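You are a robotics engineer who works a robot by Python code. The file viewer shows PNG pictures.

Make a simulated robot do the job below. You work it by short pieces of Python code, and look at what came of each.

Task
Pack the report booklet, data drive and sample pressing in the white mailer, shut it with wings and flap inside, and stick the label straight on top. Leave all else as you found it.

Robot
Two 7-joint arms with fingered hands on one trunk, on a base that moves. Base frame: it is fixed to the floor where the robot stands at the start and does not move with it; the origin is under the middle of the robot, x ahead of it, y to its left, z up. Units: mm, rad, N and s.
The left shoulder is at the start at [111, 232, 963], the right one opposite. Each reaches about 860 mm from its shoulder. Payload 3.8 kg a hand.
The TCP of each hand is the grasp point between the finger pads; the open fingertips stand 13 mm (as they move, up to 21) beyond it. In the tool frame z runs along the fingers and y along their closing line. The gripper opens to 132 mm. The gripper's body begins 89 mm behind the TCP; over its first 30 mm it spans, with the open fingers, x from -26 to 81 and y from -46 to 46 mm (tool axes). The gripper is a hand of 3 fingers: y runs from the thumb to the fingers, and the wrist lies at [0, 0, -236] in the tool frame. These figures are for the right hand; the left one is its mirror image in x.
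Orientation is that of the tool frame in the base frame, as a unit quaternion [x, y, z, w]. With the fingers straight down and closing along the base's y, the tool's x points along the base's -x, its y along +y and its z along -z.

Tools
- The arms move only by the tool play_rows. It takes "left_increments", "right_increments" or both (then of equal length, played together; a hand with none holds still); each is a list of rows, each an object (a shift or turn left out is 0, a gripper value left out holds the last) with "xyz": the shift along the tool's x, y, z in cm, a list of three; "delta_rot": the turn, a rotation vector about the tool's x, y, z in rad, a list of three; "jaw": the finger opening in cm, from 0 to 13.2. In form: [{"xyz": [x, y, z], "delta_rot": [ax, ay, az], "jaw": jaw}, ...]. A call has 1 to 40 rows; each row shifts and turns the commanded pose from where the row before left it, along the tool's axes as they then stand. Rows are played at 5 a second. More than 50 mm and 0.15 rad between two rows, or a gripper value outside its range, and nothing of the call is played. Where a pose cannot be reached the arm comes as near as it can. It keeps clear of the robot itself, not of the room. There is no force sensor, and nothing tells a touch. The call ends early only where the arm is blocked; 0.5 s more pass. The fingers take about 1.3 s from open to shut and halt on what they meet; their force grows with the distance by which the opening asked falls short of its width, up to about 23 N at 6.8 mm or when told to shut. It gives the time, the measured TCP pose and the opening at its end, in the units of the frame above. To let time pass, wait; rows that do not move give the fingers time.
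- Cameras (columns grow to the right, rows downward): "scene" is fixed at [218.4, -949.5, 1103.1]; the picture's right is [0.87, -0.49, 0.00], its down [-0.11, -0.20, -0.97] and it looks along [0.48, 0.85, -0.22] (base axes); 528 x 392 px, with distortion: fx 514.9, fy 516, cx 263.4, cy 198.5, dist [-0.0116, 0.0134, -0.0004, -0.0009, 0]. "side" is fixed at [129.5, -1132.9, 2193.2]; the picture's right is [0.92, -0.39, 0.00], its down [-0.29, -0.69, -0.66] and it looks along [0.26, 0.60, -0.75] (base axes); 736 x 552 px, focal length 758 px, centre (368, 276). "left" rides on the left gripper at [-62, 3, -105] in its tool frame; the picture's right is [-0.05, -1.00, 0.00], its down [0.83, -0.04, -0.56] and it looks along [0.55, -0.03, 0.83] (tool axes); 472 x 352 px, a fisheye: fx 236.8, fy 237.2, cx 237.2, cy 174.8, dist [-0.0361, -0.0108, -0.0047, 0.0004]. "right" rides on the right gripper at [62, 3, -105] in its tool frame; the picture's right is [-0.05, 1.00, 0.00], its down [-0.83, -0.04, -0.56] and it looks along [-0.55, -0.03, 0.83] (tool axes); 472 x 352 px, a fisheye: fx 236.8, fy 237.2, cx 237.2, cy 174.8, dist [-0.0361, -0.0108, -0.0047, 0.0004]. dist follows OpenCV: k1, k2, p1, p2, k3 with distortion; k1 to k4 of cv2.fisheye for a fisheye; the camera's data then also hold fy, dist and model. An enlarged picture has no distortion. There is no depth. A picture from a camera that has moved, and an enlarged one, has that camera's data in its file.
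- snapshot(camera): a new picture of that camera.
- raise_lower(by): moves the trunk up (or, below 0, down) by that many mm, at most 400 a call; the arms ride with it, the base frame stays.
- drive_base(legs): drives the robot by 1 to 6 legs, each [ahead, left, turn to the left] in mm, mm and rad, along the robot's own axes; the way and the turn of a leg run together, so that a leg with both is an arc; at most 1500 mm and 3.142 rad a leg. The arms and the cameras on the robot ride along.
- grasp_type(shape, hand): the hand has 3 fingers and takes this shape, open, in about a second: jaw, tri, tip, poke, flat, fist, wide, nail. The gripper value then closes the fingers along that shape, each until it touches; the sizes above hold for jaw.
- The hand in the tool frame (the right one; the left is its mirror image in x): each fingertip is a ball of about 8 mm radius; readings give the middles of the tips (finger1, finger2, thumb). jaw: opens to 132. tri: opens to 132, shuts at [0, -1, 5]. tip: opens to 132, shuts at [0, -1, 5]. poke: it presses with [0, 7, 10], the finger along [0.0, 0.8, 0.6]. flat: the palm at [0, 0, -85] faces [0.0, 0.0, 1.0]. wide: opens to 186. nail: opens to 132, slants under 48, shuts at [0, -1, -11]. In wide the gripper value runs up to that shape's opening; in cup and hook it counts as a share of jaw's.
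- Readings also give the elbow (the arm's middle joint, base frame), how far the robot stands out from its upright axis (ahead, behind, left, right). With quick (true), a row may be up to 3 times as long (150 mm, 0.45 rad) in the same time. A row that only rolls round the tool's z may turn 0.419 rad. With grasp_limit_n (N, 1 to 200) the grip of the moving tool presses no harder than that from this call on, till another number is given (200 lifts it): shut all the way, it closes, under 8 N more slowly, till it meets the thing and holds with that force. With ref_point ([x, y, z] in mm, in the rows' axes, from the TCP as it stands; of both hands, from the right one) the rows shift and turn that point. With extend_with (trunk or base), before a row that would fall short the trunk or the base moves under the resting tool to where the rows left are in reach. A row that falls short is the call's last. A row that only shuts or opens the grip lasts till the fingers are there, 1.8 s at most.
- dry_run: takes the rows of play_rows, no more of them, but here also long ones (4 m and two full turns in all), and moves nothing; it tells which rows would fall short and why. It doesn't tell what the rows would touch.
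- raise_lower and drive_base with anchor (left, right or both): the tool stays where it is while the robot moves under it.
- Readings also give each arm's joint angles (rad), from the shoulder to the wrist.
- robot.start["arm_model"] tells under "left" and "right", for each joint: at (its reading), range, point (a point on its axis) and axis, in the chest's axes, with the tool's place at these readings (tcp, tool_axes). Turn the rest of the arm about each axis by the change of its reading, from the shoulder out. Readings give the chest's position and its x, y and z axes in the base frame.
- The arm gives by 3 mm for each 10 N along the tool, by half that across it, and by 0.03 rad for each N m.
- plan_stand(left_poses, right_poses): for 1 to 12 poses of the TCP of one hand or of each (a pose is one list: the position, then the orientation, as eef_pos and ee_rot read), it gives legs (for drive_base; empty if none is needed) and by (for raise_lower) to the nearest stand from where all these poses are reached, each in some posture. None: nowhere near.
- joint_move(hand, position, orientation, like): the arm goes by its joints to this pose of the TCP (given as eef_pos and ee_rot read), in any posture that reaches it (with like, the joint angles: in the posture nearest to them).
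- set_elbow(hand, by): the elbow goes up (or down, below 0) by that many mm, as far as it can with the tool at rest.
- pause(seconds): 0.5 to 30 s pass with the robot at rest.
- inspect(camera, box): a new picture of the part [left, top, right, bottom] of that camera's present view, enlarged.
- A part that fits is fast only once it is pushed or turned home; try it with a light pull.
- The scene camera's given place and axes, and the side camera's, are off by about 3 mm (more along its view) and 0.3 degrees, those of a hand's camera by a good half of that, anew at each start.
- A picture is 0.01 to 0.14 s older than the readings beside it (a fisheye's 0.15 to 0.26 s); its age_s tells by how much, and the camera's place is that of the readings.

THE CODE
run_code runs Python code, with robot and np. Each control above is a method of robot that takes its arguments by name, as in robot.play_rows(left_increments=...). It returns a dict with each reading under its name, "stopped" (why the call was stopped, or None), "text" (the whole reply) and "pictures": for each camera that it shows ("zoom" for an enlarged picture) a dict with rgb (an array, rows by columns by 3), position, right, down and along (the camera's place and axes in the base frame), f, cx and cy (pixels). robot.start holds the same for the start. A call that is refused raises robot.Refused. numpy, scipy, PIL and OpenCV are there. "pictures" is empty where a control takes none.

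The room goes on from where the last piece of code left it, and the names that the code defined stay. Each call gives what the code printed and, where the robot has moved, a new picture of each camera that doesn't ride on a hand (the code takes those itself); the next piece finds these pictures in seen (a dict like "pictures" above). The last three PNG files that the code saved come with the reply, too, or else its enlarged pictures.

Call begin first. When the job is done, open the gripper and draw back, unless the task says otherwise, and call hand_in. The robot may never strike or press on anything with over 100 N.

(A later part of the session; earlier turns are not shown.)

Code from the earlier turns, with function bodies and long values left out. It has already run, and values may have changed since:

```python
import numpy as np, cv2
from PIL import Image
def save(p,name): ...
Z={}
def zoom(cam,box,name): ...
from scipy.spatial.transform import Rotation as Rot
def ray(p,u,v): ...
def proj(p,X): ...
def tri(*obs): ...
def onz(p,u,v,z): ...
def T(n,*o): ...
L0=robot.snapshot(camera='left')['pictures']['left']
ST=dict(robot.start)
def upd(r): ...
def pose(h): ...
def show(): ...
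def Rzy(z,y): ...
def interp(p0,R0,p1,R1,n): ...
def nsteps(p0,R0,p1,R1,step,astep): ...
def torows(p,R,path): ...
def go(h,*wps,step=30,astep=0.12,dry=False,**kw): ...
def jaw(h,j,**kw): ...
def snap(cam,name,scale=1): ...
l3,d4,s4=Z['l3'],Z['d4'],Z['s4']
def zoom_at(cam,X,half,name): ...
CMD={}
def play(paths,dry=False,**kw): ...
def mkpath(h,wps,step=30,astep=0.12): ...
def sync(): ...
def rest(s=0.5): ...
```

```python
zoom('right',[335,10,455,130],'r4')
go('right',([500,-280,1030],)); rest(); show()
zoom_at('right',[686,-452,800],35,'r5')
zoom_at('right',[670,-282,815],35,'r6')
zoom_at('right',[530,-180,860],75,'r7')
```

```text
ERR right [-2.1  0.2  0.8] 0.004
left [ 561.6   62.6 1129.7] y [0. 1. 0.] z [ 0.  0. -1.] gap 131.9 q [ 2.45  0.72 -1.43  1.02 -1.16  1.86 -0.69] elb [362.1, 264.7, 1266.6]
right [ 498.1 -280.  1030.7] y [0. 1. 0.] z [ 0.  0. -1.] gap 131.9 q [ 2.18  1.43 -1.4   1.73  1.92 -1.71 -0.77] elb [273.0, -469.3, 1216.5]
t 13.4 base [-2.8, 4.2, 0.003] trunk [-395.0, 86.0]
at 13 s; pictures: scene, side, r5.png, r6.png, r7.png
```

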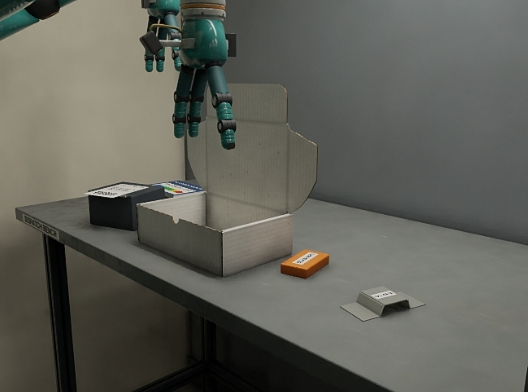

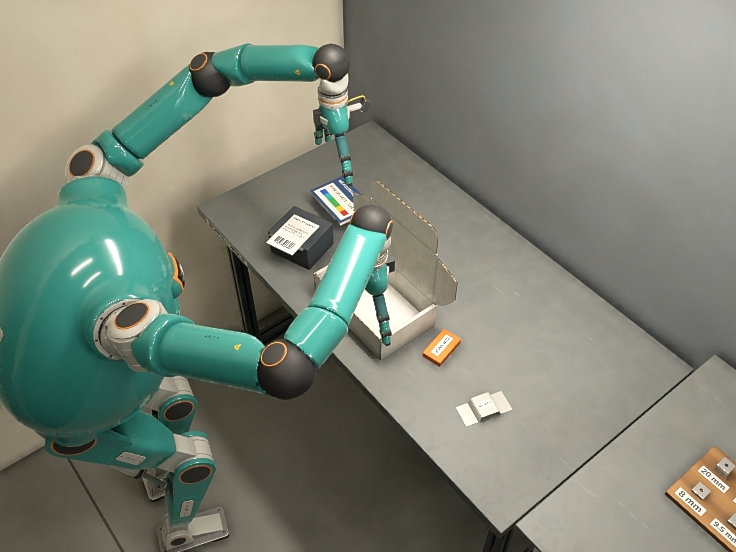

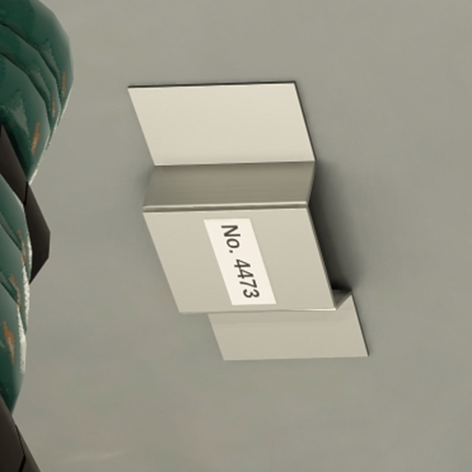

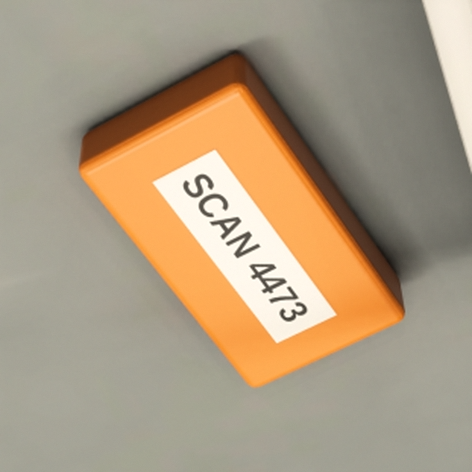

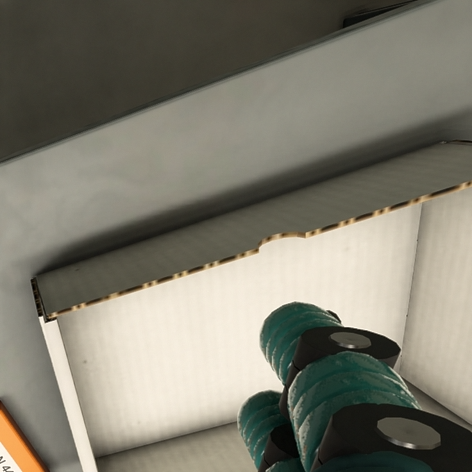

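View /workdir/runs/start0/r4.png

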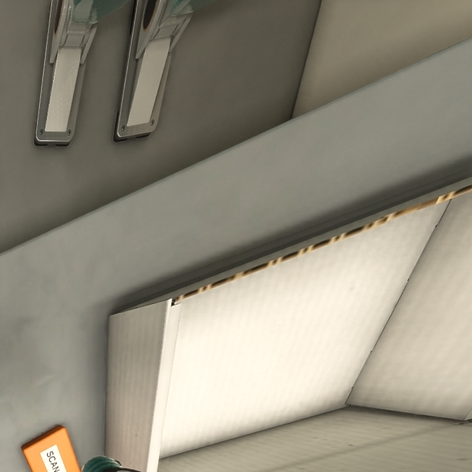

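```python
from scipy.optimize import least_squares
camof=lambda n:{'s':'scene','d':'side','l':'left','r':'right'}[n[0]]
Z['l0']=L0
OBS={
'FRb':[('s2',251,370),('d2',329,473),('r4',109,315),('r7',31,279)],
'FRt':[('s2',250,288),('d2',330,388),('r4',167,302),('r7',42,320)],
'FLt':[('s2',97,240),('d2',39,96),('l6',115,396)],
'p1':[('s3',217,263),('d3',302,401),('r1',322,76),('r5',294,83)],
'p2':[('s3',288,307),('d3',351,489),('r1',142,82),('r5',128,87)],
'p3':[('s3',482,256),('d3',564,411),('r1',201,414),('r5',223,360)],
'p4':[('s3',404,216),('d3',513,326),('r1',349,410),('r5',368,356)],
'dl1':[('d3',189,146),('r2',205,184),('r6',216,150),('s3',68,126)],
'dl2':[('d3',220,166),('r2',146,215),('r6',153,182),('s3',99,132)],
'dl3':[('d3',289,85),('r2',209,368),('r6',277,343),('s3',151,100)],
'dl4':[('d3',259,67),('r2',263,342),('r6',336,315),('s3',122,94)],
'B1':[('l3',403,383),('d4',370,431),('s4',221,234),('l7',458,367)],
'B2':[('l3',154,418),('d4',144,189),('l7',221,407)],
'B3':[('l3',88,217),('d4',390,78),('s4',257,133),('l7',117,178)],
'B4':[('l3',386,167),('s4',427,201),('l7',400,118)],
'Bw1':[('l3',387,372),('d4',376,404),('l7',440,354),('s4',228,225)],
'Bw3':[('l3',130,296),('d4',315,130),('l7',173,266),('s4',171,146)],
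'LfR':[('s1',260,121),('d5',434,213),('l4',278,177),('l8',244,86),('l0',256,102)],
'LfL':[('d5',260,134),('l4',126,252),('l8',87,194),('l0',184,143)],
'LnR':[('s1',140,156),('l4',381,348),('l8',411,326),('l0',305,191)],
'LnL':[('s1',47,142),('l4',244,406),('l8',266,408),('l0',245,219)],
'wL':[('s2',187,106),('d1',260,114),('l6',25,246)],
}
CAL={c:np.zeros(6) for c in('scene','side','left','right')}
def corr(p,c):
    M=np.column_stack([p['right'],p['down'],p['along']]); U,_,Vt=np.linalg.svd(M); M=U@Vt
    M2=M@Rot.from_rotvec(c[3:]).as_matrix(); q=dict(p)
    q['position']=np.array(p['position'])+M@c[:3]; q['right'],q['down'],q['along']=M2.T
    return q
names=list(OBS); cams=list(CAL)
def resid(x,v=False):
    C={c:x[6*i:6*i+6] for i,c in enumerate(cams)}; out=[]
    PP={n:corr(Z[n],C[camof(n)]) for n in set(o[0] for k in OBS for o in OBS[k])}
    for i,k in enumerate(names):
        X=x[24+3*i:27+3*i]; e=[]
        for n,u,w in OBS[k]:
            d=proj(PP[n],X)-[u,w]; e.append((n,d.round(1).tolist())); 
            sig=np.hypot(1.0,(0.5 if n[0] in 'lr' else 0)*PP[n]['f']/np.linalg.norm(X-PP[n]['position']))
            out+=list(d/sig)
        if v: print(k,X.round(1),e)
    for c in cams:
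        s=1 if c in('scene','side') else 0.55
        out+=list(C[c][:3]/(3*s))+list(C[c][3:]/(0.0052*s))
    return np.array(out)
x0=np.concatenate([np.zeros(24)]+[tri(*[(Z[n],u,v) for n,u,v in OBS[k]])[0] for k in names])
sol=least_squares(resid,x0,loss='soft_l1',x_scale='jac'); resid(sol.x,True)
for i,c in enumerate(cams): CAL[c]=sol.x[6*i:6*i+6]; print(c,CAL[c][:3],np.degrees(CAL[c][3:]))
PT={k:sol.x[24+3*i:27+3*i] for i,k in enumerate(names)}
```

```text
FRb [ 535.8 -254.8  799.2] [('s2', [0.2, -1.0]), ('d2', [-0.7, 0.4]), ('r4', [-0.4, 1.2]), ('r7', [0.3, -0.2])]
FRt [ 536.7 -254.3  872.3] [('s2', [0.7, 1.4]), ('d2', [1.3, 0.1]), ('r4', [3.3, -0.7]), ('r7', [-0.0, -0.2])]
FLt [470.9 -13.1 870.6] [('s2', [-0.3, -0.1]), ('d2', [-0.2, -0.1]), ('l6', [0.6, -1.3])]
p1 [ 634.4 -426.5  797.2] [('s3', [0.4, -0.4]), ('d3', [-0.0, 0.5]), ('r1', [-0.1, -1.2]), ('r5', [1.2, 0.3])]
p2 [ 633.2 -476.3  797.9] [('s3', [0.4, 0.1]), ('d3', [-0.4, 0.0]), ('r1', [0.0, -1.5]), ('r5', [0.3, 1.7])]
p3 [ 743.6 -478.8  797.4] [('s3', [-0.2, -0.2]), ('d3', [0.6, -0.1]), ('r1', [-1.4, -1.1]), ('r5', [0.9, -0.1])]
p4 [ 744.9 -428.7  797.1] [('s3', [0.4, 0.2]), ('d3', [-0.3, -0.6]), ('r1', [-1.3, -0.8]), ('r5', [0.5, 0.3])]
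dl1 [ 644.  -286.4  814.2] [('d3', [-0.2, -0.1]), ('r2', [-1.0, 0.2]), ('r6', [0.5, 0.2]), ('s3', [-0.1, -0.0])]
dl2 [ 652.5 -302.5  814.4] [('d3', [-0.5, -0.8]), ('r2', [-1.3, 0.5]), ('r6', [-0.5, 0.6]), ('s3', [-0.4, 0.5])]
dl3 [ 705.8 -273.1  814. ] [('d3', [0.6, 0.4]), ('r2', [-0.5, 0.2]), ('r6', [0.8, -0.0]), ('s3', [-1.0, -0.3])]
dl4 [ 697.1 -257.4  814. ] [('d3', [0.3, 0.3]), ('r2', [-1.0, 0.5]), ('r6', [1.0, 0.1]), ('s3', [-1.3, -0.2])]
B1 [598.8 143.5 840.8] [('l3', [-0.4, 1.4]), ('d4', [0.2, -0.4]), ('s4', [-0.3, 0.3]), ('l7', [1.0, -1.1])]
B2 [570.3 291.2 838.9] [('l3', [0.3, 0.4]), ('d4', [-0.2, 0.1]), ('l7', [-0.2, -0.8])]
B3 [673.9 311.5 839.1] [('l3', [-0.2, 3.7]), ('d4', [0.6, 0.2]), ('s4', [-0.6, 0.1]), ('l7', [-0.2, -1.2])]
B4 [702.8 164.6 837.5] [('l3', [-1.7, 2.0]), ('s4', [46.7, -0.1]), ('l7', [0.1, 0.5])]
Bw1 [605.2 153.9 841.4] [('l3', [-0.9, 1.1]), ('d4', [0.1, 0.7]), ('l7', [-0.1, -1.7]), ('s4', [-0.1, -0.4])]
Bw3 [638.  295.5 840. ] [('l3', [-0.0, 3.1]), ('d4', [-0.1, -0.7]), ('l7', [-0.1, 0.9]), ('s4', [11.7, 0.6])]
LfR [538.2 128.  870.4] [('s1', [0.2, -0.5]), ('d5', [-0.5, 0.3]), ('l4', [0.4, 1.4]), ('l8', [0.5, -1.6]), ('l0', [-2.3, -1.8])]
LfL [494.8 191.8 869.5] [('d5', [-0.5, -0.1]), ('l4', [0.1, 2.2]), ('l8', [0.6, -3.0]), ('l0', [-0.2, -1.6])]
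LnR [443.5  63.1 870.5] [('s1', [-0.6, 0.0]), ('l4', [0.9, 1.5]), ('l8', [-0.4, -1.7]), ('l0', [-0.3, -1.6])]
LnL [401.  126.5 871.1] [('s1', [-1.2, -0.2]), ('l4', [1.2, 1.0]), ('l8', [-0.7, -3.5]), ('l0', [0.1, -2.1])]
wL [611.7  80.1 994.8] [('s2', [-0.0, 0.9]), ('d1', [0.4, -0.5]), ('l6', [0.1, 0.7])]
scene [-2.509 -5.49  -0.135] [-0.551  0.262 -0.244]
side [ 0.188  0.063 -7.23 ] [0.038 0.054 0.105]
left [-1.317 -0.197  0.057] [ 0.047 -0.005  0.181]
right [-1.038 -0.278  2.734] [-0.053  0.156 -0.08 ]
at 13 s; pictures: none, as the robot has not moved
```

```python
for n in list(Z): Z[n]=corr(Z[n],CAL[camof(n)])
def zoom(cam,box,name):
    r=robot.inspect(camera=cam,box=box); p=corr(r['pictures']['zoom'],CAL[cam]); save(p,name+'.png'); Z[name]=p; return p
def snap(cam,name,scale=1):
    r=robot.snapshot(camera=cam); p=corr(r['pictures'][cam],CAL[cam]); Z[name]=p
    im=Image.fromarray(p['rgb'])
    if scale!=1: im=im.resize((im.width*scale,im.height*scale),Image.BICUBIC)
    im.save(name+'.png'); return p
def zoom_at(cam,X,half,name):
    p=robot.snapshot(camera=cam)['pictures'][cam]; u,v=proj(corr(p,CAL[cam]),X); H,W=p['rgb'].shape[:2]
    hw=half*(4/3 if cam in('scene','side') else 1)
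    b=[max(0,u-hw),max(0,v-half),min(W,u+hw),min(H,v+half)]
    return zoom(cam,[int(x) for x in b],name)
ZT=796.5
BY=np.radians(15.26); RB=Rot.from_euler('z',BY); BO=np.array([503.8,-133.7,ZT])  # front middle, table level
def tob(X): return RB.inv().apply(np.array(X,float)-BO)
def frb(x): return BO+RB.apply(np.array(x,float))
def T(n,*o):
    X,e=tri(*[(Z[a],u,v) for a,u,v in o]); print(n,X.round(1),'box',tob(X).round(1),'res',e.round(1)); return X
T('FR bottom',('s2',251,370),('d2',329,473))
T('FR top',('s2',250,288),('d2',330,388))
T('FL top',('s2',97,240),('d2',39,96))
T('BR top',('s2',375,257),('d2',572,235))
T('BR bot',('s2',375,328),('d2',561,321))
T('BL top in',('s2',221,218),('d1',320,320))
T('BL floor in',('d2',277,63),('r4',346,405))
T('lid R corner',('s2',369,97),('d1',603,368))
T('lid L corner',('s2',221,85),('d1',332,138))
T('wingR tip',('s2',421,134),('d1',684,481))
T('wingR tip2',('s2',418,196),('d2',651,211))
T('wingL tip',('s2',187,106),('d1',260,114))
T('notch',('s2',167,274),('d2',184,252))
go('right',([430,-330,1080],)); rest()
zoom('scene',[175,72,335,192],'s5')
zoom('scene',[175,150,335,270],'s6')
snap('right','r8',2)
```

```text
FR bottom [ 536.4 -253.6  797.8] box [  -0.1 -124.3    1.3] res [0.3 0.3]
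FR top [ 535.6 -255.   873.9] box [  -1.2 -125.4   77.4] res [0. 0.]
FL top [471.1 -13.2 870.5] box [  0.2 124.9  74. ] res [0.1 0.1]
BR top [ 691.  -212.6  871.3] box [ 159.9 -125.4   74.8] res [0.6 0.6]
BR bot [ 691.2 -212.8  797.8] box [ 160.  -125.6    1.3] res [0.5 0.5]
BL top in [627.5  26.5 869.5] box [161.5 122.   73. ] res [1.7 1.7]
BL floor in [621.3  12.3 804.8] box [151.8 109.9   8.3] res [0.3 0.3]
lid R corner [ 687.9 -199.5 1026.7] box [ 160.3 -112.   230.2] res [0.5 0.5]
lid L corner [ 628.5   16.3 1024.4] box [159.8 111.9 227.9] res [0.1 0.1]
wingR tip [ 704.5 -263.   997.8] box [ 159.6 -177.6  201.3] res [0.5 0.5]
wingR tip2 [ 704.9 -262.3  940. ] box [ 160.1 -177.   143.5] res [0.4 0.4]
wingL tip [611.   78.5 996. ] box [159.3 176.5 199.5] res [0.2 0.2]
notch [ 504.5 -135.5  860.1] box [ 0.2 -1.9 63.6] res [0.8 0.8]
ERR right [ 0.1 -1.9 -3. ] 0.005
at 15 s; pictures: scene, side, s5.png, s6.png, r8.png
```

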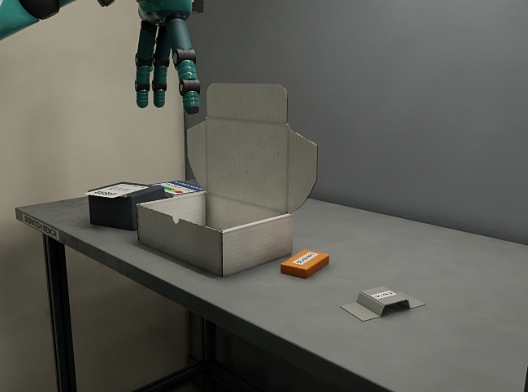

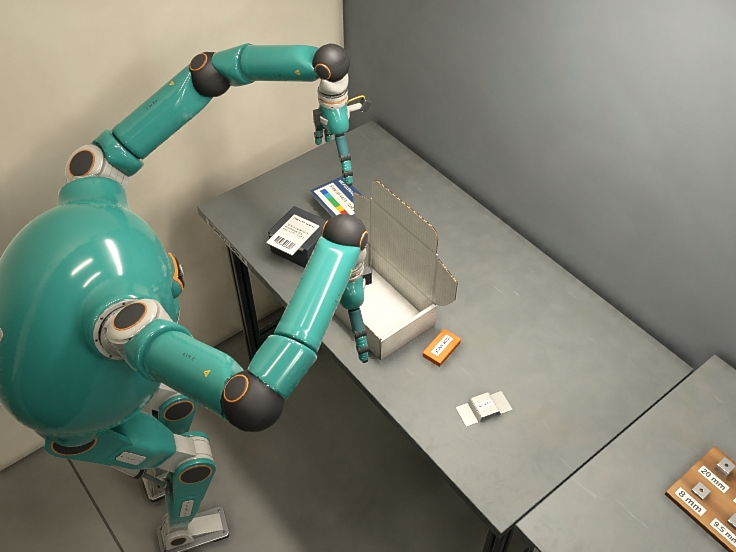

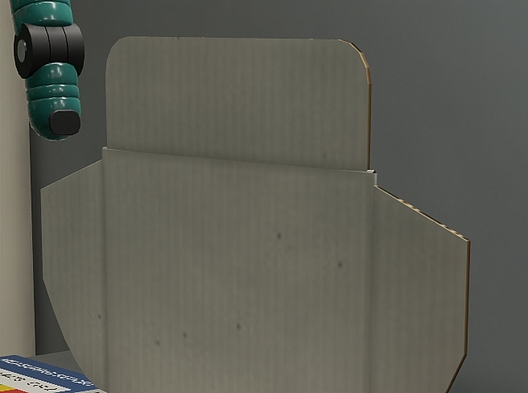

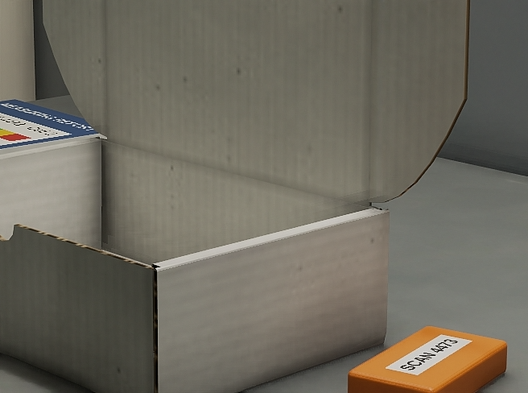

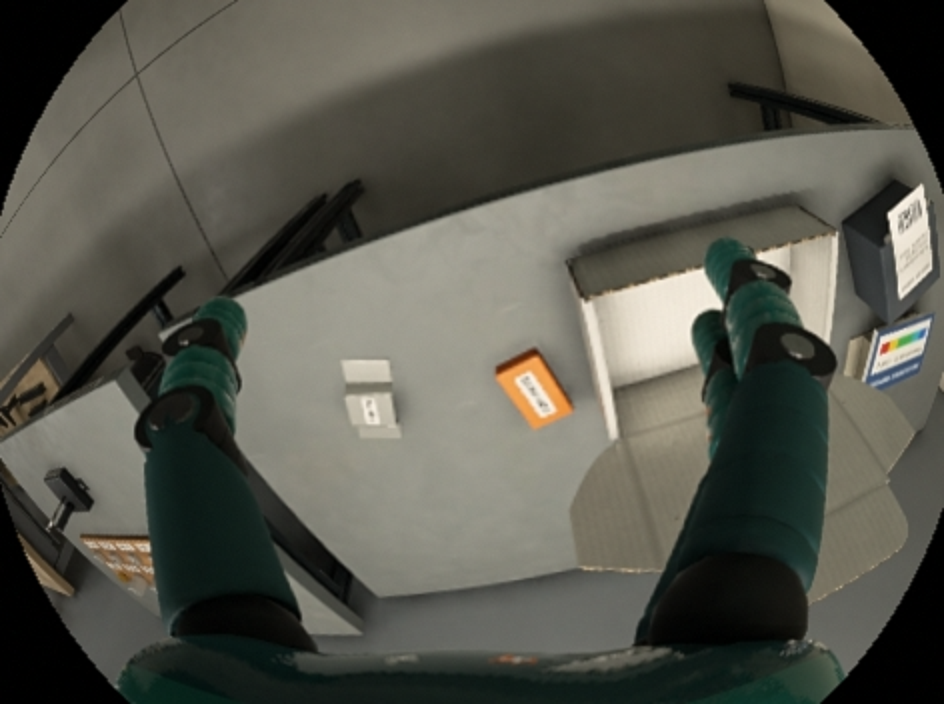

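```python
go('left',([500,130,1140],))
r=upd(robot.drive_base(legs=[[90,-100,0.263]])); sync(); show(); print(r['text'])
rest(); sync()
p=zoom_at('left',[470,125,875],60,'l9')
for k in ['LfR','LfL','LnR','LnL']: print(k,proj(p,PT[k]).round(1))
```

```text
ERR left [-2.2 -0.8  0.8] 0.003
left [ 549.1  166.2 1140.7] y [-0.26  0.97 -0.  ] z [ 0. -0. -1.] gap 131.9 q [ 2.5   1.03 -1.46  1.44 -1.04  1.83 -0.57] elb [321.8, 341.9, 1284.5]
right [ 601.  -296.6 1078.4] y [-0.26  0.97  0.  ] z [ 0.  0. -1.] gap 131.9 q [ 2.24  1.66 -1.32  1.87  2.01 -1.85 -0.8 ] elb [434.9, -527.3, 1220.1]
t 18.0 base [99.6, -89.6, 0.264] trunk [-395.0, 87.0]
time_s: 18.0
left_eef_pos: [549.1, 166.2, 1140.7]
left_ee_rot: [-0.13, 0.992, -0.001, 0.0]
left_finger_gap: 131.9
left_shape: jaw
left_fingertips: [[-12.2, 73.6, 4.4], [12.1, 74.3, 5.2], [0.0, -76.0, 4.1]]
left_joint angles: [2.501, 1.033, -1.463, 1.44, -1.045, 1.831, -0.567]
left_elbow: [321.8, 341.9, 1284.5]
right_eef_pos: [601.0, -296.6, 1078.4]
right_ee_rot: [-0.13, 0.991, 0.001, 0.002]
right_finger_gap: 131.9
right_shape: jaw
right_fingertips: [[12.5, 74.2, 5.2], [-12.2, 74.1, 4.8], [0.5, -74.7, 4.1]]
right_joint angles: [2.241, 1.658, -1.318, 1.868, 2.009, -1.85, -0.798]
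right_elbow: [434.9, -527.3, 1220.1]
trunk travel left (down, up): [-395.0, 87.0]
robot x, y, heading: [99.6, -89.6, 0.264]
stands out: [585.0, 280.0, 425.0, 581.0]
chest position: [135.6, -79.0, 1095.1]
chest axes: [[0.8795, 0.2354, -0.4137], [-0.2588, 0.9659, -0.0004], [0.3995, 0.1074, 0.9104]]
LfR [279.2 107.4]
LfL [110.1 158.1]
LnR [333.5 336.2]
LnL [188.  373.2]
at 18 s; pictures: scene, side, l9.png
```

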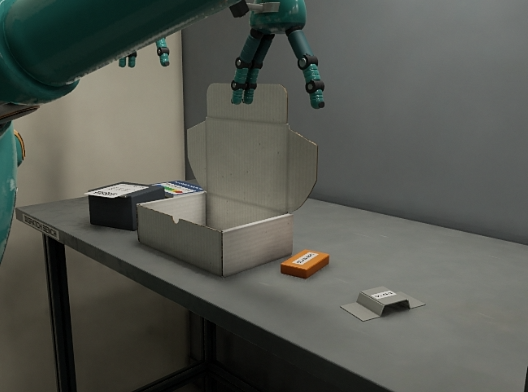

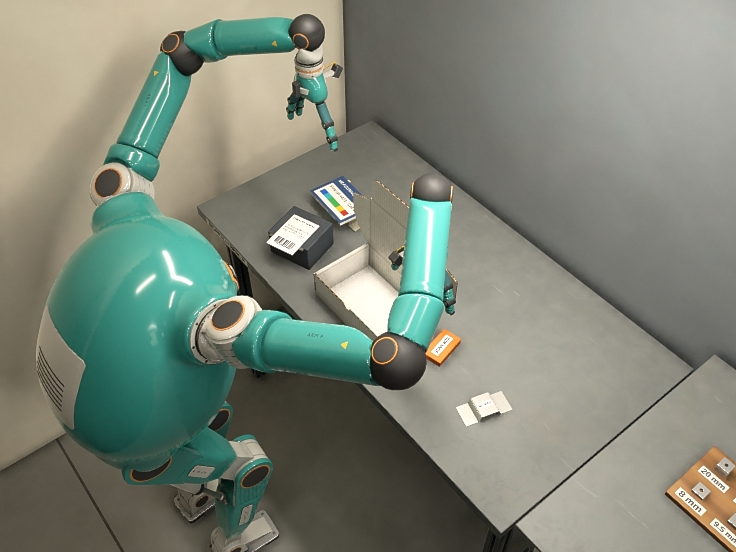

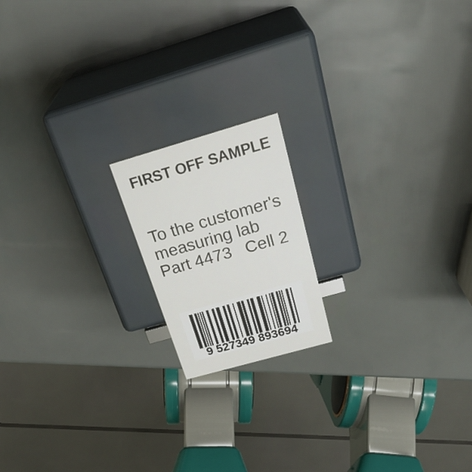

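```python
def down(yaw): return Rzy([0,0,-1],[np.cos(np.radians(yaw)),np.sin(np.radians(yaw)),0])
bc=(PT['B1']+PT['B2']+PT['B3']+PT['B4'])/4; print(bc, tob(bc))
for yaw in (11,191):
    go('left',([bc[0],bc[1],1000],down(yaw)),([bc[0],bc[1],840],),([bc[0],bc[1],960],),(frb([0,250,160]),),(frb([60,0,160]),down(yaw+4)),(frb([80,0,15]),),dry=True)
```

```text
[636.46  227.708 839.075] [223.105 313.749  42.575]
every row is in reach
left fingertips at the last pose, as now bent (base frame): [[656.0, -105.0, 807.0], [650.0, -82.0, 807.0], [509.0, -133.0, 808.0]]
every row is in reach
left fingertips at the last pose, as now bent (base frame): [[507.0, -121.0, 807.0], [513.0, -144.0, 807.0], [654.0, -94.0, 808.0]]
at 18 s; pictures: scene, side
```

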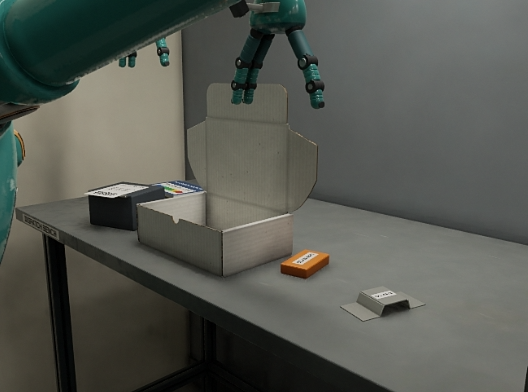

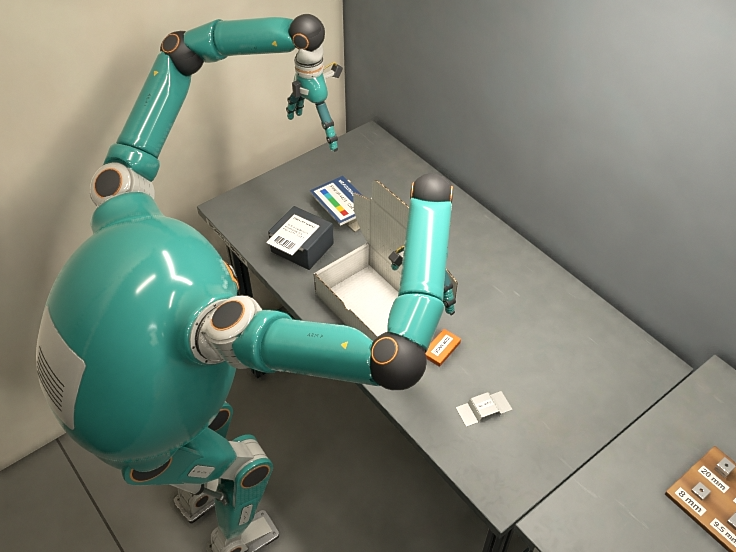

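```python
go('right',([600,-470,1050],))
go('left',([bc[0],bc[1],1020],down(150)),([bc[0],bc[1],920],down(191))); rest(); show()
p=snap('left','l10',2)
for k in ['B1','B2','B3','B4']: print(k,(2*proj(p,PT[k])).round(1))
```

```text
ERR right [-1.9 -0.9 -0.7] 0.0
left [638.1 227.6 919.2] y [-0.98 -0.19 -0.  ] z [ 0. -0. -1.] gap 131.9 q [ 2.2   0.96 -1.73  1.34 -1.2   1.38  0.7 ] elb [364.3, 347.7, 1200.6]
right [ 597.9 -471.2 1050. ] y [-0.26  0.97  0.  ] z [ 0.  0. -1.] gap 131.9 q [ 2.15  2.03 -1.4   1.78  1.9  -1.84 -1.31] elb [337.4, -588.5, 1196.6]
t 23.9 base [100.0, -90.0, 0.264] trunk [-395.0, 87.0]
B1 [357.8 370. ]
B2 [343.9  44.8]
B3 [619.6  58.7]
B4 [571.7 372.7]
at 24 s; pictures: scene, side, l10.png
```

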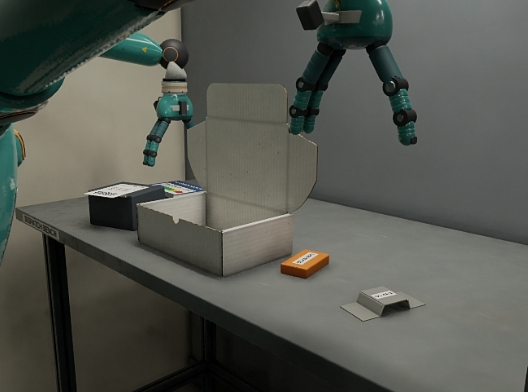

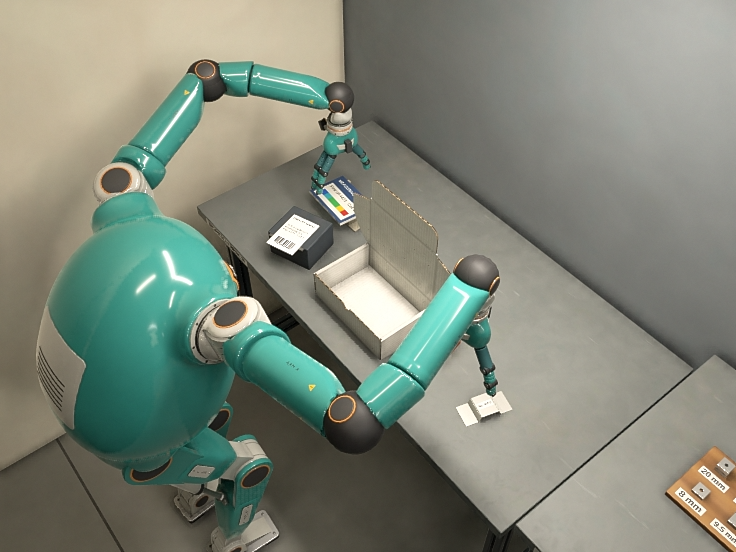

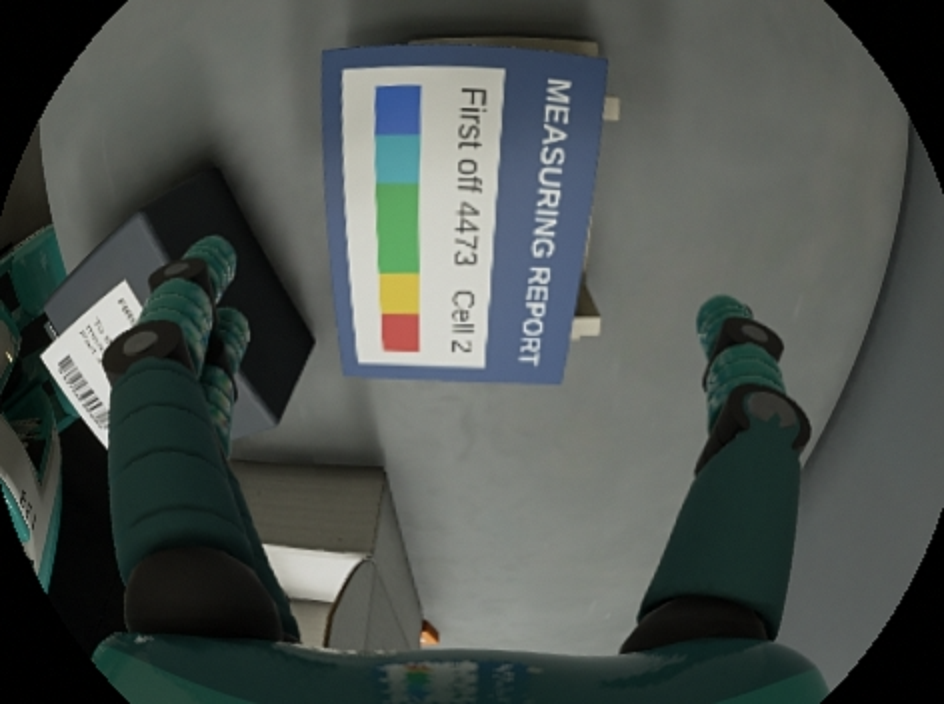

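```python
from PIL import ImageDraw
def tips(h):
    p,R=pose(h); return [p+R.apply(t) for t in ST[h+'_fingertips']]
def mark(name,pts,r=8,scale=1,col=(255,0,0)):
    p=Z[name]; im=Image.fromarray(p['rgb']); im=im.resize((im.width*scale,im.height*scale),Image.BICUBIC); d=ImageDraw.Draw(im)
    for X in pts:
        u,v=(proj(p,X)+0.5)*scale-0.5; rr=max(2,r*p['f']*scale/np.linalg.norm(X-p['position']))
        d.ellipse([u-rr,v-rr,u+rr,v+rr],outline=col)
    im.save(name+'.png')
for k,uv in zip(['B1','B2','B3','B4'],[(343,375),(322,50),(608,57),(563,384)]):
    print(k,onz(Z['l10'],uv[0]/2-.25,uv[1]/2-.25,840).round(1),onz(Z['l10'],uv[0]/2-.25,uv[1]/2-.25,845).round(1),PT[k].round(1))
zoom_at('side',pose('left')[0],35,'d6'); mark('d6',tips('left'))
zoom_at('scene',pose('left')[0],35,'s7'); mark('s7',tips('left'))
mark('l10',tips('left'),scale=2)
```

```text
B1 [591.2 138.1 840. ] [592.  142.2 845. ] [598.8 143.5 840.8]
B2 [561.9 288.4 840. ] [563.5 288.3 845. ] [570.3 291.2 838.9]
B3 [668.8 310.4 840. ] [667.5 309.8 845. ] [673.9 311.5 839.1]
B4 [699.5 158.8 840. ] [697.4 162.3 845. ] [702.8 164.6 837.5]
at 24 s; pictures: d6.png, s7.png, l10.png
```

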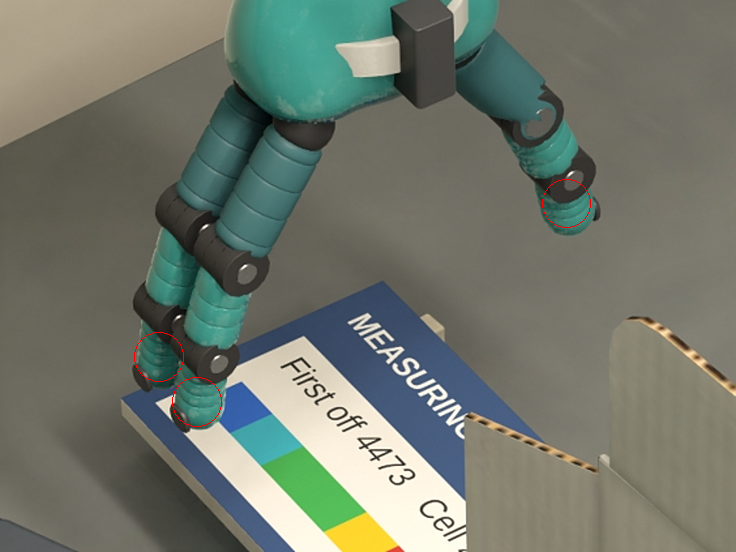

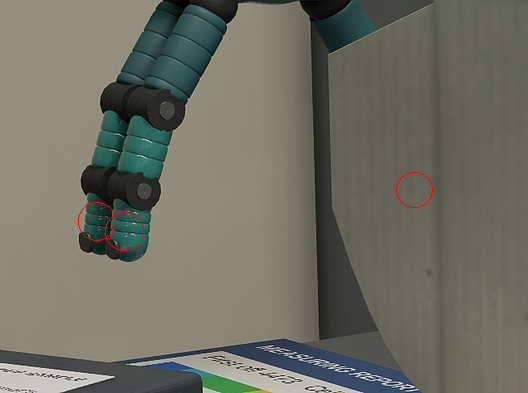

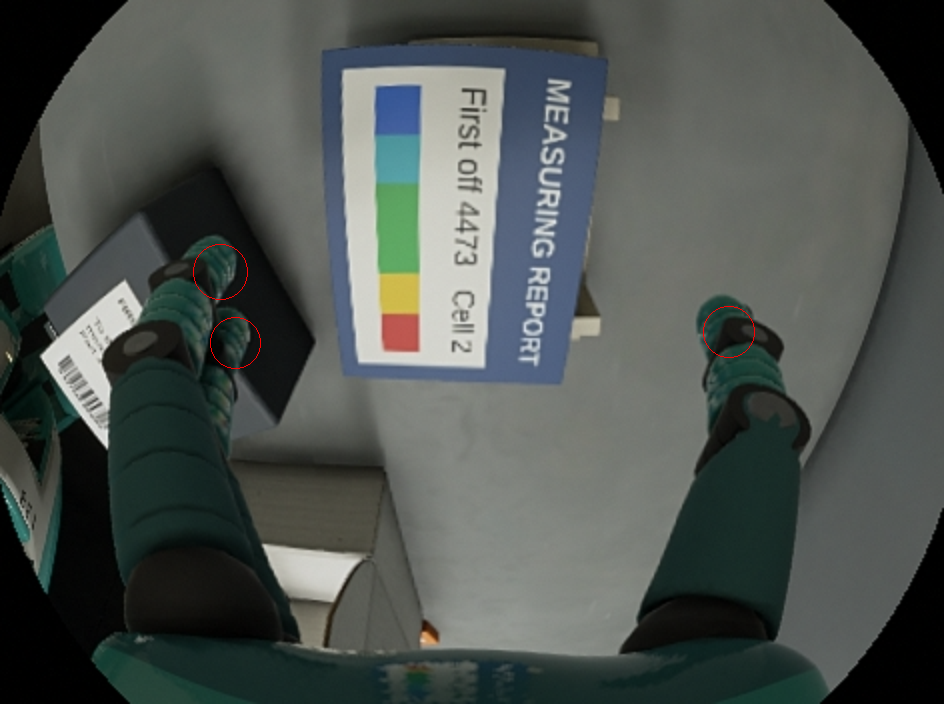

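```python
RAW={}
def uncorr(p,c):
    M2=np.column_stack([p['right'],p['down'],p['along']]); M=M2@Rot.from_rotvec(c[3:]).as_matrix().T
    q=dict(p); q['position']=p['position']-M@c[:3]; q['right'],q['down'],q['along']=M.T; return q
for n in Z: RAW[n]=uncorr(Z[n],CAL[camof(n)])
_zoom=zoom
def zoom(cam,box,name):
    r=robot.inspect(camera=cam,box=box); RAW[name]=r['pictures']['zoom']; p=corr(RAW[name],CAL[cam]); save(p,name+'.png'); Z[name]=p; return p
def snap(cam,name,scale=1):
    r=robot.snapshot(camera=cam); RAW[name]=r['pictures'][cam]; p=corr(RAW[name],CAL[cam]); Z[name]=p
    im=Image.fromarray(p['rgb'])
    if scale!=1: im=im.resize((im.width*scale,im.height*scale),Image.BICUBIC)
    im.save(name+'.png'); return p
TIPS={'d6':tips('left'),'s7':tips('left'),'l10':tips('left')}; TIPR={k:pose('left')[1] for k in TIPS}
views=[]
def view(n,half): 
    rest(); zoom_at('left',bc,half,n); views.append(n)
view('lA',100)
go('left',([bc[0],bc[1]+30,1010],)); view('lB',70)
go('left',([bc[0]+10,bc[1]+20,1000],down(140))); view('lC',70)
go('left',([bc[0]+20,bc[1],940],down(100))); view('lD',95)
go('left',([bc[0],bc[1]+10,960],down(40))); view('lE',90)
go('left',([bc[0],bc[1],920],down(11))); view('lF',100)
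show()
im=Image.new('RGB',(472*3,472*2))
for i,n in enumerate(views): im.paste(Image.fromarray(Z[n]['rgb']),(472*(i%3),472*(i//3)))
import os
for n in views: os.remove(n+'.png')
im.save('m.png')
```

```text
ERR left [ 0.1 -2.  -1.5] 0.008
left [636.3 227.7 919.3] y [ 0.98  0.19 -0.  ] z [-0. -0. -1.] gap 131.9 q [ 2.03  0.95 -1.47  1.33 -1.36  1.51 -2.41] elb [368.8, 353.8, 1165.5]
right [ 597.9 -471.2 1050. ] y [-0.26  0.97  0.  ] z [ 0.  0. -1.] gap 131.9 q [ 2.05  2.03 -1.34  1.78  1.91 -1.81 -1.31] elb [332.8, -590.6, 1204.1]
t 35.4 base [100.0, -90.0, 0.264] trunk [-400.0, 82.0]
at 35 s; pictures: scene, side, m.png
```

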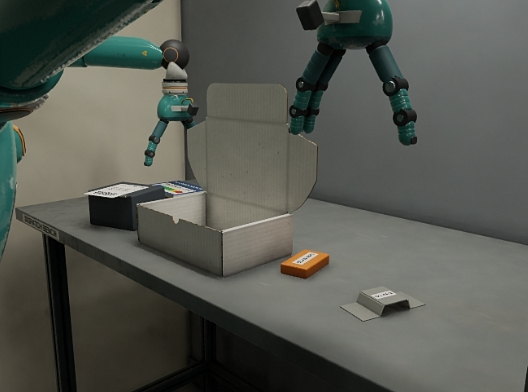

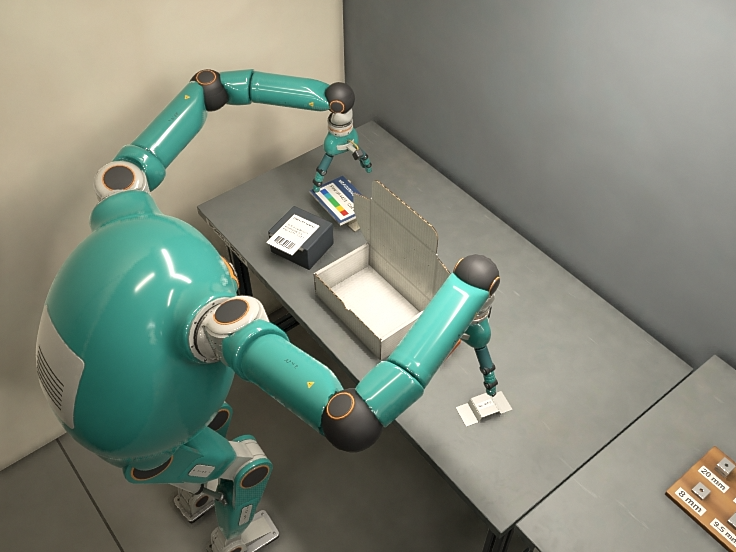

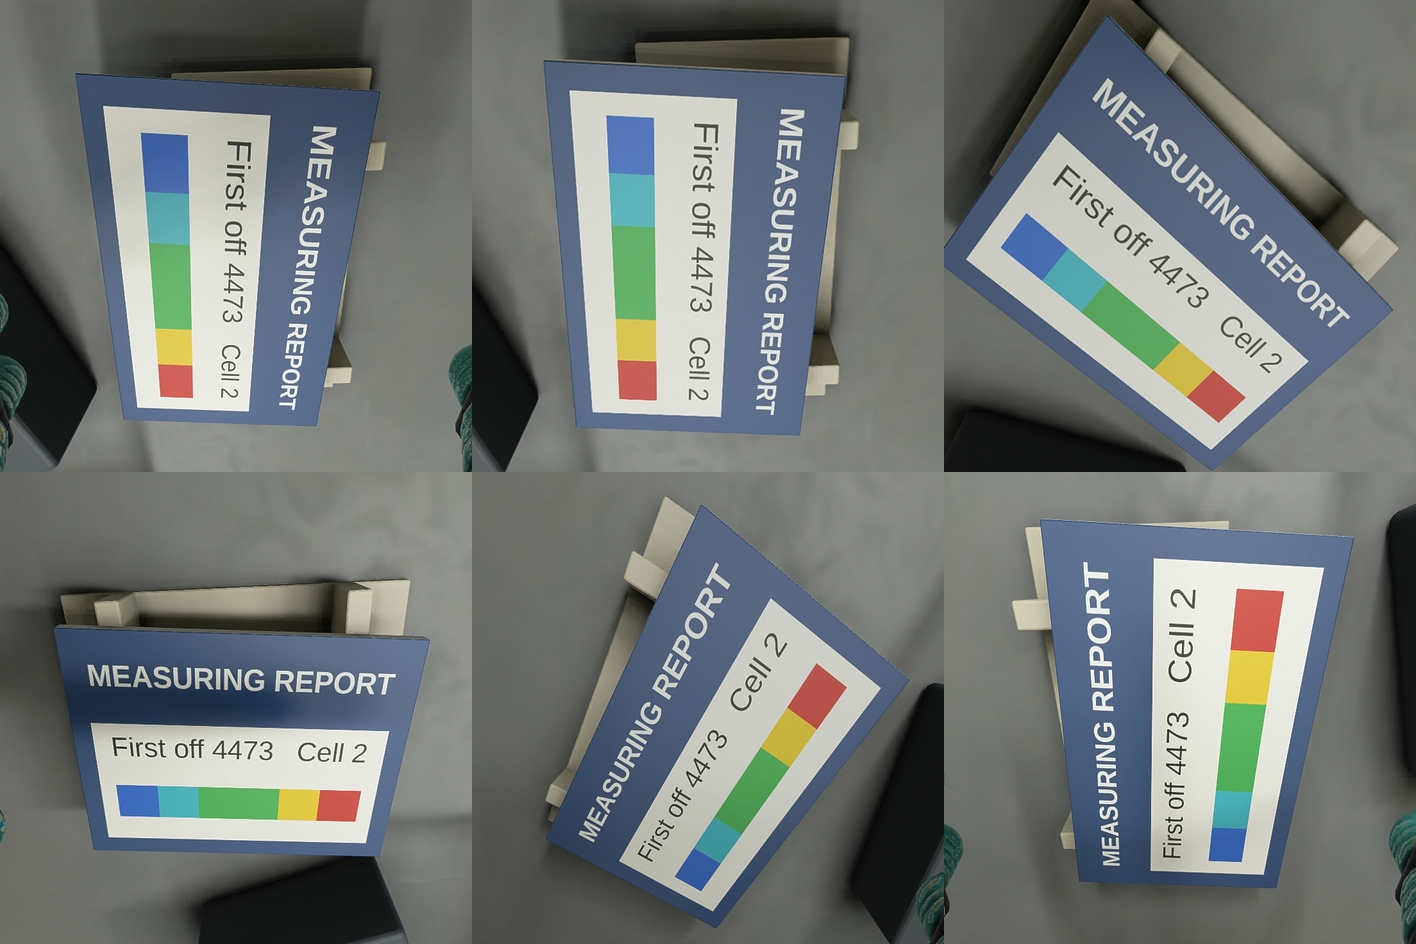

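```python
def sub(n,u,v,w=5):
    g=cv2.cvtColor(RAW[n]['rgb'],cv2.COLOR_RGB2GRAY).astype(np.float32)
    c=cv2.cornerSubPix(g,np.array([[[u,v]]],np.float32),(w,w),(-1,-1),(3,40,0.01))[0,0]
    return (n,float(c[0]),float(c[1])) if np.hypot(c[0]-u,c[1]-v)<3 else (n,u,v)
W={'lA':[(137,407),(104,106),(270,115),(248,411)],'lB':[(120,412),(98,91),(265,99),(249,417)],'lC':[(268,449),(23,259),(114,133),(364,361)],
'lD':[(371,371),(109,365),(91,252),(389,259)],'lE':[(408,216),(239,437),(147,389),(299,127)],'lF':[(379,96),(319,402),(207,398),(210,86)],
'l3':[(387,372),(164,404),(130,296),(378,258)],'l7':[(440,354),(228,391),(173,266),(408,222)],'d4':[(376,404),(176,191),(315,130)]}
OBS.pop('Bw1',None);OBS.pop('Bw3',None)
OBS['B4']=[('l3',386,167),('l7',400,118),('lA',316,426),('lD',428,168),('lF',97,48)]
OBS['B1']+=[('lA',124,419),('lD',381,384),('lF',409,65)]
OBS['B2']+=[('lA',76,74),('lD',94,377),('lF',333,415)]
OBS['B3']+=[('lA',379,92),('lD',55,157),('lF',135,408)]
for i in range(4): OBS['W%d'%(i+1)]=[sub(n,*W[n][i]) for n in W if len(W[n])>i]
for k,uv in zip(['LfR','LfL','LnR','LnL'],[(278,113),(109,164),(332,342),(187,379)]): OBS[k].append(('l9',)+uv)
def bundle(verbose=True):
    names=list(OBS); imgs=sorted(set(o[0] for k in OBS for o in OBS[k] if o[0][0] in 'lr'))
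    npnt=len(names)
    def resid(x,v=False):
        C={c:x[6*i:6*i+6] for i,c in enumerate(cams)}; out=[]
        E={n:x[24+3*npnt+6*i:30+3*npnt+6*i] for i,n in enumerate(imgs)}
        PP={n:corr(RAW[n],C[camof(n)]+E.get(n,0)) for n in set(o[0] for k in OBS for o in OBS[k])}
        for i,k in enumerate(names):
            X=x[24+3*i:27+3*i]; e=[]
            for n,u,w in OBS[k]:
                d=proj(PP[n],X)-[u,w]; e.append(np.linalg.norm(d).round(1)); out+=list(d/0.8)
            if v: print(k,X.round(1),np.array(e))
        for c in cams:
            s=1 if c in('scene','side') else 0.55
            out+=list(C[c][:3]/(3*s))+list(C[c][3:]/(0.0052*s))
        for n in imgs:
            out+=list(E[n][:3]/0.6)+list(E[n][3:]/0.0015)
            if v: print(n,E[n][:3].round(1),(E[n][3:]*1000).round(1))
        return np.array(out)
    x0=np.concatenate([CAL[c] for c in cams]+[tri(*[(corr(RAW[n],CAL[camof(n)]),u,v) for n,u,v in OBS[k]])[0] for k in names]+[np.zeros(6*len(imgs))])
    sol=least_squares(resid,x0,loss='soft_l1',f_scale=2,x_scale='jac',max_nfev=15); resid(sol.x,verbose)
    for i,c in enumerate(cams): CAL[c]=sol.x[6*i:6*i+6]; print(c,CAL[c][:3],np.degrees(CAL[c][3:]))
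    PT.update({k:sol.x[24+3*i:27+3*i] for i,k in enumerate(names)})
    for n in RAW: Z[n]=corr(RAW[n],CAL[camof(n)])
bundle()
for n in TIPS: print(n,[proj(Z[n],t).round(1)*(2 if n=='l10' else 1) for t in TIPS[n]])
```

```text
FRb [ 534.9 -253.3  801.3] [0.9 1.  1.7 0.2]
FRt [ 535.9 -252.8  873.8] [1.7 1.2 1.4 0.2]
FLt [469.3 -14.5 874.5] [0.4 0.2 0.7]
p1 [ 633.6 -424.5  798.9] [0.5 0.7 0.2 0.3]
p2 [ 632.4 -474.4  799.3] [0.1 0.9 0.5 0.8]
p3 [ 742.5 -476.6  799.2] [0.5 0.4 0.3 0.5]
p4 [ 743.8 -426.5  799. ] [0.7 1.  0.2 0.1]
dl1 [ 642.9 -285.2  816.7] [0.2 0.3 0.1 0.1]
dl2 [ 651.4 -301.2  816.7] [1.  0.3 0.2 0.7]
dl3 [ 704.2 -272.2  816.8] [1.  0.3 0.1 0.5]
dl4 [ 695.6 -256.6  816.9] [0.7 0.1 0.  0.8]
B1 [595.7 140.6 846.5] [0.1 0.7 0.2 1.3 0.2 1.1 0.2]
B2 [566.7 285.6 846.5] [0.5 0.3 0.9 0.1 0.5 1.8]
B3 [669.1 305.8 846.7] [1.6 0.8 0.2 0.6 0.6 1.2 0.2]
B4 [698.  161.6 846.4] [0.2 0.9 1.1 1.2 0.1]
LfR [536.  125.7 875.1] [0.8 0.2 0.1 0.3 1.6 0.3]
LfL [492.7 188.7 874.3] [0.4 1.1 0.5 0.2 0.1]
LnR [442.1  61.2 874.6] [0.2 0.  0.6 0.5 0.6]
LnL [399.5 123.7 875.6] [0.5 0.5 0.5 0.5 0.3]
wL [609.   77.6 999.2] [0.8 0.6 0.6]
W1 [601.8 150.7 847.1] [0.2 0.2 0.4 4.8 0.3 0.3 0.2 0.1 0.3]
W2 [576.1 278.9 847. ] [0.1 0.1 0.  0.4 0.5 0.1 0.3 0.2 0.1]
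W3 [634.  290.5 847. ] [0.4 0.1 0.1 0.3 0.2 0.2 0.3 0.1 0.2]
W4 [659.8 162.4 846.9] [0.  0.5 0.  0.7 0.3 0.2 0.2 0.1]
l0 [-0.4 -0.  -0.1] [-0.  -0.3 -0.4]
l3 [0.5 2.3 0.5] [-3.4  1.5 -0.7]
l4 [ 0.2  1.8 -0.1] [-3.4  0.6 -0.4]
l6 [0.  0.2 0.3] [-0.1  0.2 -0.2]
l7 [-0.   0.2 -0.3] [ 0.1 -0.3 -0.8]
l8 [-0.4 -0.1  0.1] [ 0.3 -1.1  0.7]
l9 [ 0.1 -0.5 -0.1] [ 1.4  0.2 -0. ]
lA [-0.8 -0.2  0.4] [ 0.3 -1.3 -0. ]
lB [ 0.5 -0.1  0.1] [0.2 0.8 0.1]
lC [ 0.4 -0.  -0.1] [ 0.1  0.7 -0. ]
lD [ 0.4 -1.4 -0.5] [ 1.9 -0.2  1.4]
lE [-0.6 -0.8  0.2] [ 0.9 -0.6 -0.6]
lF [ 0.3  0.2 -0. ] [-0.1 -0.   0.7]
r1 [ 0.2 -0.3  0.2] [0.4 0.1 0.7]
r2 [-0.3 -0.1  0. ] [ 0.  -0.3 -0.4]
r4 [ 0.3  0.1 -0.4] [-0.2  0.3  0.1]
r5 [0.3 0.2 0.2] [-0.   1.  -0.6]
r6 [-0.2  0.2 -0. ] [-0.4 -0.4 -0. ]
r7 [-0.1 -0.1 -0. ] [ 0.1 -0.1 -0. ]
scene [-0.752 -1.106  2.644] [-0.108  0.044 -0.249]
side [ 1.894 -0.056 -3.671] [ 0.08  -0.049  0.045]
left [1.182 1.601 1.694] [-0.009  0.028 -0.061]
right [0.798 0.221 0.785] [-0.     0.104 -0.034]
d6 [array([164.4, 359.9]), array([202.5, 405.1]), array([573.2, 206.9])]
s7 [array([103.5, 233.3]), array([130.3, 242.5]), array([421.4, 202.3])]
l10 [array([210.6, 263.4]), array([225.6, 335. ]), array([724.4, 325.6])]
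at 35 s; pictures: none, as the robot has not moved
```

```python
ZT=799.0
a,b=PT['FRt'],PT['FLt']; BY=np.arctan2(a[0]-b[0],b[1]-a[1]); print(np.degrees(BY),np.linalg.norm(a-b))
RB=Rot.from_euler('z',BY); BO=np.array([*(a+b)[:2]/2,ZT]); print(BO)
T('FR bottom',('s2',251,370),('d2',329,473))
T('BR top',('s2',375,257),('d2',572,235))
T('BR bot',('s2',375,328),('d2',561,321))
T('BL floor in',('d2',277,63),('r4',346,405))
T('lid R corner',('s2',369,97),('d1',603,368))
T('lid L corner',('s2',221,85),('d1',332,138))
T('wingR tip',('s2',421,134),('d1',684,481))
T('wingR tip2',('s2',418,196),('d2',651,211))
T('wingL tip',('s2',187,106),('d1',260,114))
T('book low',('d4',370,446),('s4',221,245))
bc=(PT['B1']+PT['B2']+PT['B3']+PT['B4'])/4; d=PT['B3']+PT['B4']-PT['B1']-PT['B2']; byaw=np.degrees(np.arctan2(d[1],d[0])); print(bc,byaw,np.linalg.norm(d)/2)
go('left',([bc[0],bc[1],900],down(100)),([bc[0],bc[1],900],down(byaw+180)),([bc[0],bc[1],860],)); rest(); show()
snap('left','l11',2)
```

```text
15.613267674242826 247.44902649522135
[ 502.618 -133.66   799.   ]
FR bottom [ 535.6 -252.7  800.2] box [  -0.3 -123.6    1.2] res [0.1 0.1]
BR top [ 689.2 -212.   874.2] box [ 158.6 -125.7   75.2] res [0.6 0.6]
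BR bot [ 689.2 -212.3  801.3] box [ 158.5 -126.     2.3] res [0.4 0.4]
BL floor in [620.5  13.7 806.5] box [153.2 110.2   7.5] res [0.3 0.3]
lid R corner [ 686.3 -199.  1028.8] box [ 159.3 -112.3  229.8] res [0.5 0.5]
lid L corner [ 626.    14.8 1028. ] box [158.8 109.8 229. ] res [0.3 0.3]
wingR tip [ 703.1 -261.9  999.6] box [ 158.5 -177.5  200.6] res [0.5 0.5]
wingR tip2 [ 703.4 -261.2  942.1] box [ 159.  -176.9  143.1] res [0.4 0.4]
wingL tip [ 608.2   76.4 1000.2] box [158.3 173.9 201.2] res [0.1 0.1]
book low [594.  136.1 843.8] box [160.6 235.2  44.8] res [0. 0.]
[632.379 223.4   846.52 ] 11.399153144475315 104.41772046765234
ERR left [-1.9 -0.1 -0.7] 0.003
left [630.9 223.4 859.3] y [-0.98 -0.2  -0.  ] z [ 0.  0. -1.] gap 131.9 q [ 2.07  0.94 -1.72  1.38 -1.29  1.29  0.76] elb [370.2, 351.9, 1170.5]
right [ 597.9 -471.1 1050. ] y [-0.26  0.97  0.  ] z [ 0.  0. -1.] gap 131.9 q [ 2.05  2.03 -1.33  1.78  1.91 -1.82 -1.31] elb [335.8, -589.1, 1201.6]
t 42.1 base [100.0, -90.0, 0.264] trunk [-400.0, 82.0]
at 42 s; pictures: scene, side, l11.png
```

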